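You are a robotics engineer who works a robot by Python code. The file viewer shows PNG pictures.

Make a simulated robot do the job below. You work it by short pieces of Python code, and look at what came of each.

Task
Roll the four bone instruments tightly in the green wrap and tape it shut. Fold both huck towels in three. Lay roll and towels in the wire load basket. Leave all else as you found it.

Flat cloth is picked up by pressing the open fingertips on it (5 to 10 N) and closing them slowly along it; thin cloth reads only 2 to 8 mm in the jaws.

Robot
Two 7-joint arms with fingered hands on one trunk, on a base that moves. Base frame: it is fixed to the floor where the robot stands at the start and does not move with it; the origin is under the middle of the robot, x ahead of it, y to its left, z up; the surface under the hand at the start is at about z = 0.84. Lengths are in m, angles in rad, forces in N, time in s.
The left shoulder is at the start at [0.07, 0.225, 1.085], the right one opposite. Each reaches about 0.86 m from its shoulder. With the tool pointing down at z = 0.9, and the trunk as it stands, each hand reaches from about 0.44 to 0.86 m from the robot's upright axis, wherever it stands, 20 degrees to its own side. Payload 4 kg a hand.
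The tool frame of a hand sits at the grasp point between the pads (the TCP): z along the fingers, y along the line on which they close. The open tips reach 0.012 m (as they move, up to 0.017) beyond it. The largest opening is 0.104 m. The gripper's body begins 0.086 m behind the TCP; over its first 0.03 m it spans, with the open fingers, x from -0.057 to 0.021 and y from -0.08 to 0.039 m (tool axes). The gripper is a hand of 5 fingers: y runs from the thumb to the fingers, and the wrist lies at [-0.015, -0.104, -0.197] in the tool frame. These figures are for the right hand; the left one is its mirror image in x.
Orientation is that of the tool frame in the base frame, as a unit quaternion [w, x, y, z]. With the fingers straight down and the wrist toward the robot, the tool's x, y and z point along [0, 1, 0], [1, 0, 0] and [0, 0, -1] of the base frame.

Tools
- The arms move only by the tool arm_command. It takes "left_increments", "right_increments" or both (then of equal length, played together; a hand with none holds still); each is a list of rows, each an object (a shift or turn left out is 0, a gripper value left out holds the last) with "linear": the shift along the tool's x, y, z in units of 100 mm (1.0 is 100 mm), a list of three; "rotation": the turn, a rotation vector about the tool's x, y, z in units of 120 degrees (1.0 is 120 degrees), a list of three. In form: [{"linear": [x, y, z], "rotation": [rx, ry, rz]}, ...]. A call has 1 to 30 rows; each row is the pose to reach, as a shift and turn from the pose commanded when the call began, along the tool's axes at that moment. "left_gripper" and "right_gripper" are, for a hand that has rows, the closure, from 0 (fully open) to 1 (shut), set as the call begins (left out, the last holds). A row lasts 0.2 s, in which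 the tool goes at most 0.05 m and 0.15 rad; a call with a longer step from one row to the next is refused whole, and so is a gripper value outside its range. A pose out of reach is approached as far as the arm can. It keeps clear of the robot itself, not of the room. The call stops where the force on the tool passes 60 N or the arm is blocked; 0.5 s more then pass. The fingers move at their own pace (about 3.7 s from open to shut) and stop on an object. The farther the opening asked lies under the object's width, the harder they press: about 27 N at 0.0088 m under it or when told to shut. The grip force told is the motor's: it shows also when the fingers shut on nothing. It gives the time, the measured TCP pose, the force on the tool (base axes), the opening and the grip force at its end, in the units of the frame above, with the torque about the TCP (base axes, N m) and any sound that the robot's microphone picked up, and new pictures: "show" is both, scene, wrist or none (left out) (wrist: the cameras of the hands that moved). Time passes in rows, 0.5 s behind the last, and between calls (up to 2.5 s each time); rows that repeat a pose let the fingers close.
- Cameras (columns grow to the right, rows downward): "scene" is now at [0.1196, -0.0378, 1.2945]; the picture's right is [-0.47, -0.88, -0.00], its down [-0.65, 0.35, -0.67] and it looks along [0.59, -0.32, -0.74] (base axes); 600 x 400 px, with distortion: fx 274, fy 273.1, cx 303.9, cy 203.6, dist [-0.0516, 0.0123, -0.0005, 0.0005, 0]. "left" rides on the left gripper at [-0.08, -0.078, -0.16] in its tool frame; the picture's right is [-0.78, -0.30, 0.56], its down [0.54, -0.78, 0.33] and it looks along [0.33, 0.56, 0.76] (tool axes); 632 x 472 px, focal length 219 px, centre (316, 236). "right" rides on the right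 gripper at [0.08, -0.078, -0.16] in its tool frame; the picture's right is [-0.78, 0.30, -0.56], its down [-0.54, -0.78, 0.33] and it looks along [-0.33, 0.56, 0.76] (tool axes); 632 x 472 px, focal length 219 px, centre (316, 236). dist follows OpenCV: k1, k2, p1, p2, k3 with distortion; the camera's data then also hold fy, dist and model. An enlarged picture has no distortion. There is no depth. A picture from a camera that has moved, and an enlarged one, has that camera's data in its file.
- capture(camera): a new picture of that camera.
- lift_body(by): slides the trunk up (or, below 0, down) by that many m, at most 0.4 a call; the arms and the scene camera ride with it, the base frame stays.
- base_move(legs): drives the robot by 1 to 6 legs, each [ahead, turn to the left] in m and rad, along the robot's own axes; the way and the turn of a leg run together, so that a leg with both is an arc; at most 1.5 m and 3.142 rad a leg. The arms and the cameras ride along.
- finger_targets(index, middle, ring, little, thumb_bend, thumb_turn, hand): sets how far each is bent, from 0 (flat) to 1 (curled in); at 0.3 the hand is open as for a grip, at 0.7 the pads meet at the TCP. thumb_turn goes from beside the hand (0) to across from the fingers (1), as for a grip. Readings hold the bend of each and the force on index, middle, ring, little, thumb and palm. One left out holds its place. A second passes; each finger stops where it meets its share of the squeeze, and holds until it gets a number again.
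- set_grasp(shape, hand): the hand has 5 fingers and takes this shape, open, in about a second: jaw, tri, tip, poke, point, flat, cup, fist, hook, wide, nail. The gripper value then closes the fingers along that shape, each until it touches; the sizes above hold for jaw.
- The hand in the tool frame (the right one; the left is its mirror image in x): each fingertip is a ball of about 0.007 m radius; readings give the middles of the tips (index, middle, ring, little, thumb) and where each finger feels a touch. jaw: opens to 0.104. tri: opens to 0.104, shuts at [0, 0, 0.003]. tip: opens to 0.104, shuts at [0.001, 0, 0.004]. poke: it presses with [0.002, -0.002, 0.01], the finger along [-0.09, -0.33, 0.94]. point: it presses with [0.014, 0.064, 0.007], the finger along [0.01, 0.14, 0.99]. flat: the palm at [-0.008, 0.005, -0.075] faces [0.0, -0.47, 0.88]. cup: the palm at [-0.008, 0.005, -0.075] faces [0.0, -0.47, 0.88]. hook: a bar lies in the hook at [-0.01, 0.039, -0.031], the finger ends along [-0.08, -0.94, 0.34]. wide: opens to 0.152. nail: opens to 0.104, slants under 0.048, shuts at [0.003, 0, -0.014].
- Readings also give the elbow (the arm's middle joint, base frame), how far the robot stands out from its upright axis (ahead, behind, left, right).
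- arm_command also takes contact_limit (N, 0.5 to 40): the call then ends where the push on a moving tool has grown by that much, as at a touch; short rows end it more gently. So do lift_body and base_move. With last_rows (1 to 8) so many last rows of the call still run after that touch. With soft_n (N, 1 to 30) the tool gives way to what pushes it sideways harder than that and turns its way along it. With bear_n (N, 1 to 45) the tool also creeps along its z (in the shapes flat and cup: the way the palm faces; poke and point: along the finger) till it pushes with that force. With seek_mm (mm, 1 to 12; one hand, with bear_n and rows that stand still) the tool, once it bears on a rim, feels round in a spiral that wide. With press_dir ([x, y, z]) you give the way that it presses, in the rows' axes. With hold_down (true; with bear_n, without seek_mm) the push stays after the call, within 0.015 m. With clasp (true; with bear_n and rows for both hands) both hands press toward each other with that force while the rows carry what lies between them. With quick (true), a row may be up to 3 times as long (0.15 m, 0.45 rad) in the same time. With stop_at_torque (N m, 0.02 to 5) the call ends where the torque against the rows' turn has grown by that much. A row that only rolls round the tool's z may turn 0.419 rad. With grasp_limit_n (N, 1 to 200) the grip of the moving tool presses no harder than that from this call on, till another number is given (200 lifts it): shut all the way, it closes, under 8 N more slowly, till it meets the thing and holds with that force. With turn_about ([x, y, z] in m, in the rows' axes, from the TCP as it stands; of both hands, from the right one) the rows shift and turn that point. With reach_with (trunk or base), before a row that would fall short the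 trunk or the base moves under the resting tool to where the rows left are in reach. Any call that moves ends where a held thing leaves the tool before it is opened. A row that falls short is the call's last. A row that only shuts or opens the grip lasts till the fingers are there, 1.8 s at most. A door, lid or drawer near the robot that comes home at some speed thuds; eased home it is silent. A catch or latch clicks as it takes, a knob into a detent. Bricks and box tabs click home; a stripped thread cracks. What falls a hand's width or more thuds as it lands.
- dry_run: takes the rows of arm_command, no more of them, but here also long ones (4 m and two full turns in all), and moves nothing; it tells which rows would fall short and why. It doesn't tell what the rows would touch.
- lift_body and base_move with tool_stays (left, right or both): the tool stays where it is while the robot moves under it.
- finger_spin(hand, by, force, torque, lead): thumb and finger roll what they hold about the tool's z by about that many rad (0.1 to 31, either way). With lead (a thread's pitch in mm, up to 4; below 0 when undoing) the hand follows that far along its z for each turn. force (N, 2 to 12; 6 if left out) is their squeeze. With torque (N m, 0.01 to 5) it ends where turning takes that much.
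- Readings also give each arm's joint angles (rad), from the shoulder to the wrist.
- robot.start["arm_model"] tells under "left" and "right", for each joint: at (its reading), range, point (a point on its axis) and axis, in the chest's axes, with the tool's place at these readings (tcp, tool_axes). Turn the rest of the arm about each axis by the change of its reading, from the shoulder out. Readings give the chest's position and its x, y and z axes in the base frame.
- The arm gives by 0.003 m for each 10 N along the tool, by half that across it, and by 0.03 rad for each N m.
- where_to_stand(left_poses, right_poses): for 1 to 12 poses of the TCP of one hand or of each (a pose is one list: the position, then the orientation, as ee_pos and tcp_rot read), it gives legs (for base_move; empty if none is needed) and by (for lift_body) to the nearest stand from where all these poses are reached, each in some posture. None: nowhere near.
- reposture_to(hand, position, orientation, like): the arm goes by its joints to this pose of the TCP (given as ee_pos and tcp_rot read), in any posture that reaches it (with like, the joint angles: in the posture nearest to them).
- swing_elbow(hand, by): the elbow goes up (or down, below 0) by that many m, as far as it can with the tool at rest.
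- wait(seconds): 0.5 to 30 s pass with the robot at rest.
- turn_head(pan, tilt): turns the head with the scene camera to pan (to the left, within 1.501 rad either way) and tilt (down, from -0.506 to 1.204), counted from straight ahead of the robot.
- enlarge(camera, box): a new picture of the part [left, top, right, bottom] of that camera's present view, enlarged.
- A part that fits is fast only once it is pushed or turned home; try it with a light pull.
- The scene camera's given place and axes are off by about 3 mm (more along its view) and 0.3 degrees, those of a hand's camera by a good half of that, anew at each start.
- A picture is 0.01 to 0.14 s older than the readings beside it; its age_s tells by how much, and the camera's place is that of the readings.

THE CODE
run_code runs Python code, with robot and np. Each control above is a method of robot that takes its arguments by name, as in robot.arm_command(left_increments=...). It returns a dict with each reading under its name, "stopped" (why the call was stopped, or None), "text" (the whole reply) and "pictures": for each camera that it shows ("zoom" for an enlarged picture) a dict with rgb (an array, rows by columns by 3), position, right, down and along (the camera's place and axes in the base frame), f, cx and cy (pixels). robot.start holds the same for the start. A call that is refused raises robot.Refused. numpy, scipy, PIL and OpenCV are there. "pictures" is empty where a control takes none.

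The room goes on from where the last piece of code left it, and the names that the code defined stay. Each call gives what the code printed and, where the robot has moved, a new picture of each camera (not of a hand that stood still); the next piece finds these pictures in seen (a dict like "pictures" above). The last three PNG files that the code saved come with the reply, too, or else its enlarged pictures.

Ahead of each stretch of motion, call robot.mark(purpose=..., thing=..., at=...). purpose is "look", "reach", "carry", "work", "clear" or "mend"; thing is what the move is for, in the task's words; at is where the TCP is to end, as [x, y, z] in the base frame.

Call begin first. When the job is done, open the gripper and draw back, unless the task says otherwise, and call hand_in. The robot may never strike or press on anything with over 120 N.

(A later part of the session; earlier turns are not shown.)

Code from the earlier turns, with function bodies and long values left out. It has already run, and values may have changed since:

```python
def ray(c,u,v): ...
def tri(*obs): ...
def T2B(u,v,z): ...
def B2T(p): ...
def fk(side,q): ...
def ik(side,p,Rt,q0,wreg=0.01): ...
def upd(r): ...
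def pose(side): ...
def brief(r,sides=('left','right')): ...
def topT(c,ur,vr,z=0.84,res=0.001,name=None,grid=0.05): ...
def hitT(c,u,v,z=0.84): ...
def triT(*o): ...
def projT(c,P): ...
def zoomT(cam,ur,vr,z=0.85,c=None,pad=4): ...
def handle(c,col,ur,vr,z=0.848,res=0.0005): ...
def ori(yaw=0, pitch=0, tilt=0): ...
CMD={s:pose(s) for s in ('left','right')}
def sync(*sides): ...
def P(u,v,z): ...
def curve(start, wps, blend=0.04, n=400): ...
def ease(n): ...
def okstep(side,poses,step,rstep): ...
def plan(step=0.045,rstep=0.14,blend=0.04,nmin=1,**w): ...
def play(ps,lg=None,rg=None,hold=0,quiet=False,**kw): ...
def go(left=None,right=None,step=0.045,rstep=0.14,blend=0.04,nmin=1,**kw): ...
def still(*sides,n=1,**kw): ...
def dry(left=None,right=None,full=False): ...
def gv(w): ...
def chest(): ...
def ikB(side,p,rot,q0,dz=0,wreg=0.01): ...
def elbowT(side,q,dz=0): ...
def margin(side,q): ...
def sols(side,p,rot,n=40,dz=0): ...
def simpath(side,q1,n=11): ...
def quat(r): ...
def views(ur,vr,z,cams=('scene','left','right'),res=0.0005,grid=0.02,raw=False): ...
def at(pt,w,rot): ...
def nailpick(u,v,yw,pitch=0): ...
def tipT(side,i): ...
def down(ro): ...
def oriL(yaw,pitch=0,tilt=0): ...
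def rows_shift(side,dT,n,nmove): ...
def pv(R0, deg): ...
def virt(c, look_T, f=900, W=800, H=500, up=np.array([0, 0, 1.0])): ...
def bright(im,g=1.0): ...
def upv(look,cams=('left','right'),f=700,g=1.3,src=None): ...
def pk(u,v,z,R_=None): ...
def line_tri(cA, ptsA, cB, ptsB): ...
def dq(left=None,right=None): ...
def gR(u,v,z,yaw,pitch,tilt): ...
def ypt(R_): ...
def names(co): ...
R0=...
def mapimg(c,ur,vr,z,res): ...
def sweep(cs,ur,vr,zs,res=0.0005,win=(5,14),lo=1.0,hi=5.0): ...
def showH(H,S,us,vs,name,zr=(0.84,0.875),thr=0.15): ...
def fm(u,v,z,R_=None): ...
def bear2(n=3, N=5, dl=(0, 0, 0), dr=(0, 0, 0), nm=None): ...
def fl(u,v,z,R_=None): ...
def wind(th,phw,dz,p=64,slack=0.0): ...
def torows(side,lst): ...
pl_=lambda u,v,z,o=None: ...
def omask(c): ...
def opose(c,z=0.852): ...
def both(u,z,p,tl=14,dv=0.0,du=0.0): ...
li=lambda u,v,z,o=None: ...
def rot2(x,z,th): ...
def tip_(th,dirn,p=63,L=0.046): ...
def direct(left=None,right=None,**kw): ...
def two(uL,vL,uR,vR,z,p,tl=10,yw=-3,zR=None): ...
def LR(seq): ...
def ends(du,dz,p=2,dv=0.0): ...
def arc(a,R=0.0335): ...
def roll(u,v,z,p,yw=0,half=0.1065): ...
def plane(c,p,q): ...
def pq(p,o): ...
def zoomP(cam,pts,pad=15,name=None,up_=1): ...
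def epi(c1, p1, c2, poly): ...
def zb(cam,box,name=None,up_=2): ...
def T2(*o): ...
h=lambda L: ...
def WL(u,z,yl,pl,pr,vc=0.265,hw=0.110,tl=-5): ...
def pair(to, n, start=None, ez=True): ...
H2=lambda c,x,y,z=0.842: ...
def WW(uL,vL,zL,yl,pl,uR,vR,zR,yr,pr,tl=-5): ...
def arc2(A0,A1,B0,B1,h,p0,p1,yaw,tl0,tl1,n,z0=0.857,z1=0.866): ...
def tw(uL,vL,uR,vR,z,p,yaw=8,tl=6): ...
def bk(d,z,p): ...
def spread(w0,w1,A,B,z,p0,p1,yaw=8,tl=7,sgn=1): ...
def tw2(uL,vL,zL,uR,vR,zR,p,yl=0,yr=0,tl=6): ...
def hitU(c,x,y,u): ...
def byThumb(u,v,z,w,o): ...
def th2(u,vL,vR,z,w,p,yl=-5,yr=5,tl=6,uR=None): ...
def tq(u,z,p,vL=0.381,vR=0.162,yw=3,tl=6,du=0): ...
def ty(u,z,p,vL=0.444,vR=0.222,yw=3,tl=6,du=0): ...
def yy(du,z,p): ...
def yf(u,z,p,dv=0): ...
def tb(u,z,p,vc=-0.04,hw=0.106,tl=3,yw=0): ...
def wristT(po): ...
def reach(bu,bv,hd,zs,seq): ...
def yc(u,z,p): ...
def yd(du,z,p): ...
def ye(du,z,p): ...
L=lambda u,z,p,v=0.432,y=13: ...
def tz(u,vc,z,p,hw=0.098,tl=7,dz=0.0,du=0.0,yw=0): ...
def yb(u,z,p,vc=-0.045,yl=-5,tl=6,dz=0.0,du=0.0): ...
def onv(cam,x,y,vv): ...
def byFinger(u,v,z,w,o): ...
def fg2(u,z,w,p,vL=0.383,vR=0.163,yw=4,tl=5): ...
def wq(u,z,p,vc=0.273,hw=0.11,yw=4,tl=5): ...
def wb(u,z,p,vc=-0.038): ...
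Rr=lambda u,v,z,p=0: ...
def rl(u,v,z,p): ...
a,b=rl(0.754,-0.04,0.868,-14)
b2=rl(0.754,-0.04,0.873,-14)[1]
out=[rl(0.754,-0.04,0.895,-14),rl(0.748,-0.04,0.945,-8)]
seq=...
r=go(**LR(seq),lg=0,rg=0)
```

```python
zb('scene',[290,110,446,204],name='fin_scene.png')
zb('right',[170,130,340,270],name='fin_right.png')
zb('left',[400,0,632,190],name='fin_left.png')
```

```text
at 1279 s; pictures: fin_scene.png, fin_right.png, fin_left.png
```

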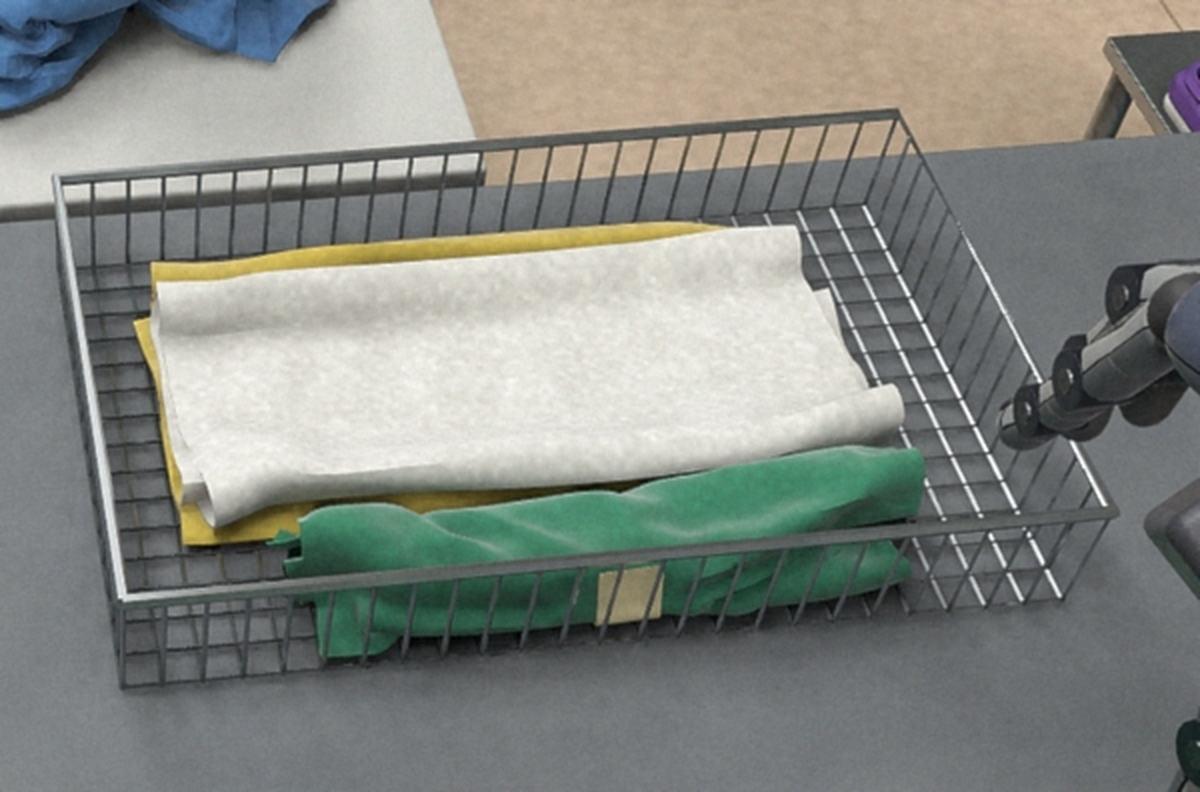

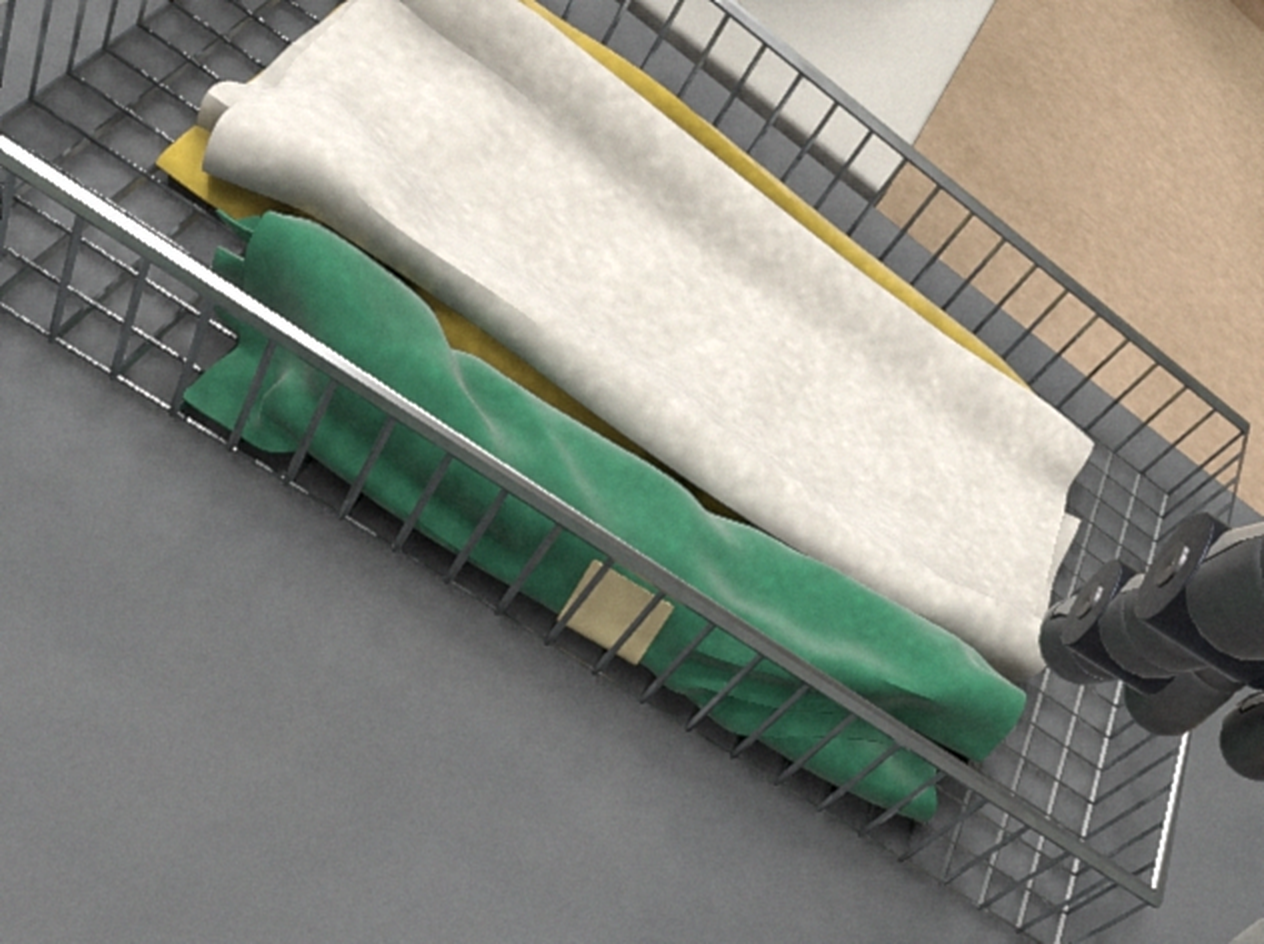

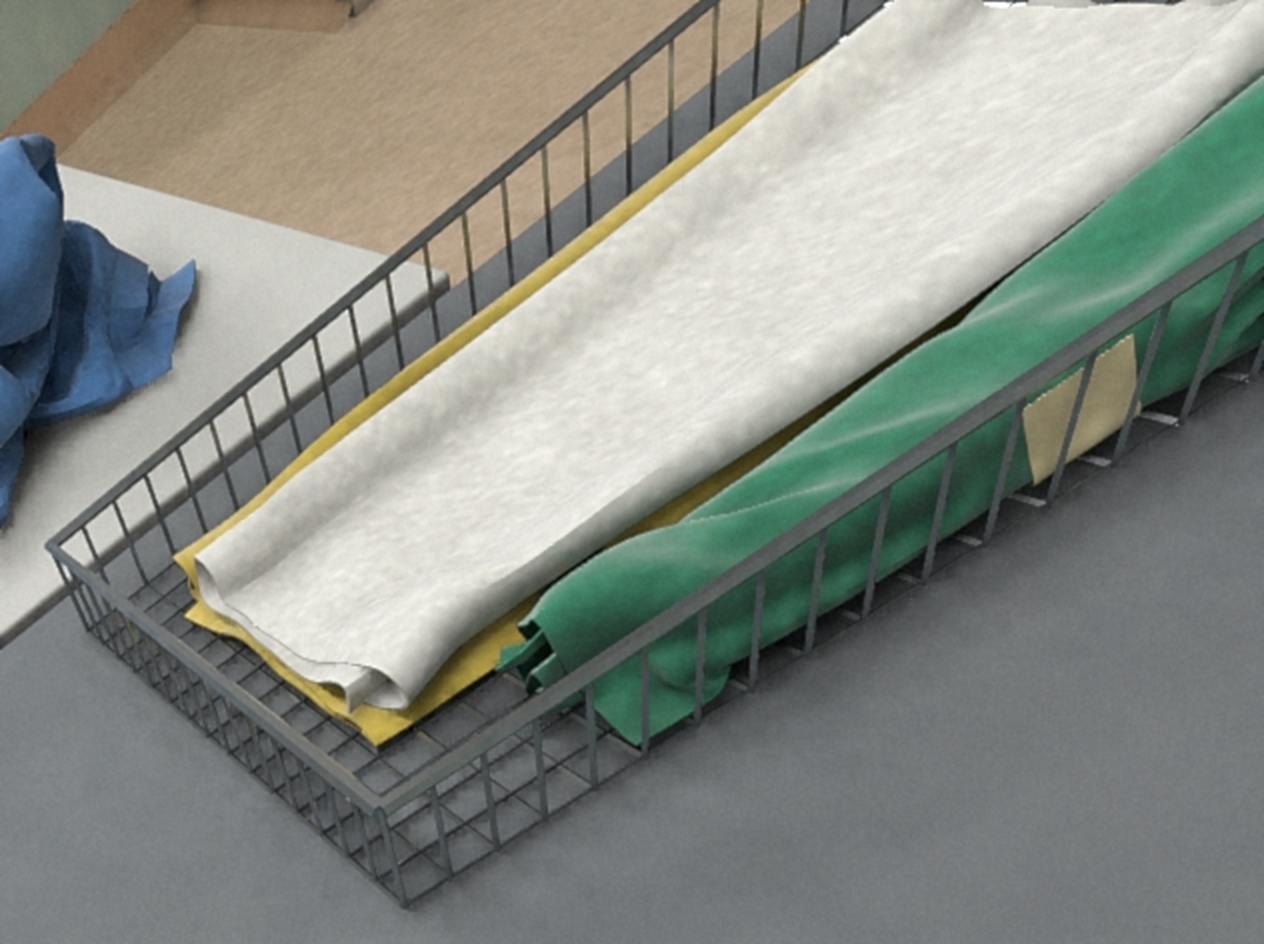

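```python
import cv2
from PIL import Image
def rect(pic,z,u0=0.36,u1=1.0,v0=-0.55,v1=0.25,res=0.001):
    us=np.arange(u1,u0,-res); vs=np.arange(v1,v0,-res)
    o=np.array(P(0,0,z)); eu=np.array(P(1,0,z))-o; ev=np.array(P(0,1,z))-o
    pts=o+us[:,None,None]*eu+vs[None,:,None]*ev
    d=pts-np.array(pic['position'])
    zz=d@np.array(pic['along']); x=d@np.array(pic['right'])/zz; y=d@np.array(pic['down'])/zz
    k=pic.get('dist')
    if k is not None:
        r2=x*x+y*y; s=1+k[0]*r2+k[1]*r2*r2
        x,y=x*s+2*k[2]*x*y+k[3]*(r2+2*x*x), y*s+k[2]*(r2+2*y*y)+2*k[3]*x*y
    mx=(pic['f']*x+pic['cx']).astype(np.float32); my=(pic.get('fy',pic['f'])*y+pic['cy']).astype(np.float32)
    return cv2.remap(np.ascontiguousarray(pic['rgb']),mx,my,cv2.INTER_CUBIC)
p0=robot.start['pictures']['scene']; p1=robot.capture(camera='scene')['pictures']['scene']
a=rect(p0,0.841); b=rect(p1,0.841)
Image.fromarray(np.hstack([a,b])).save('cmp.png')
```

```text
at 1281 s; pictures: cmp.png
```

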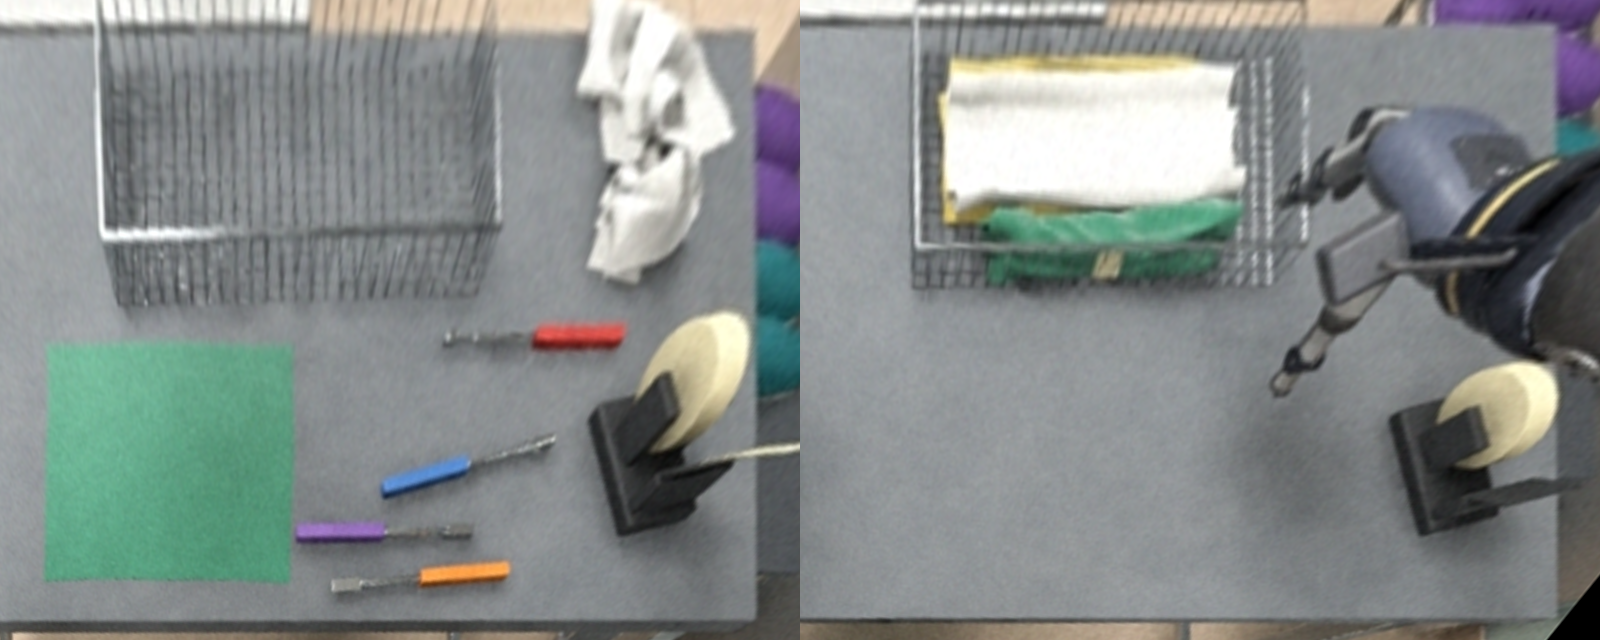

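Request:
hand_in()

```text
Handed in.
```

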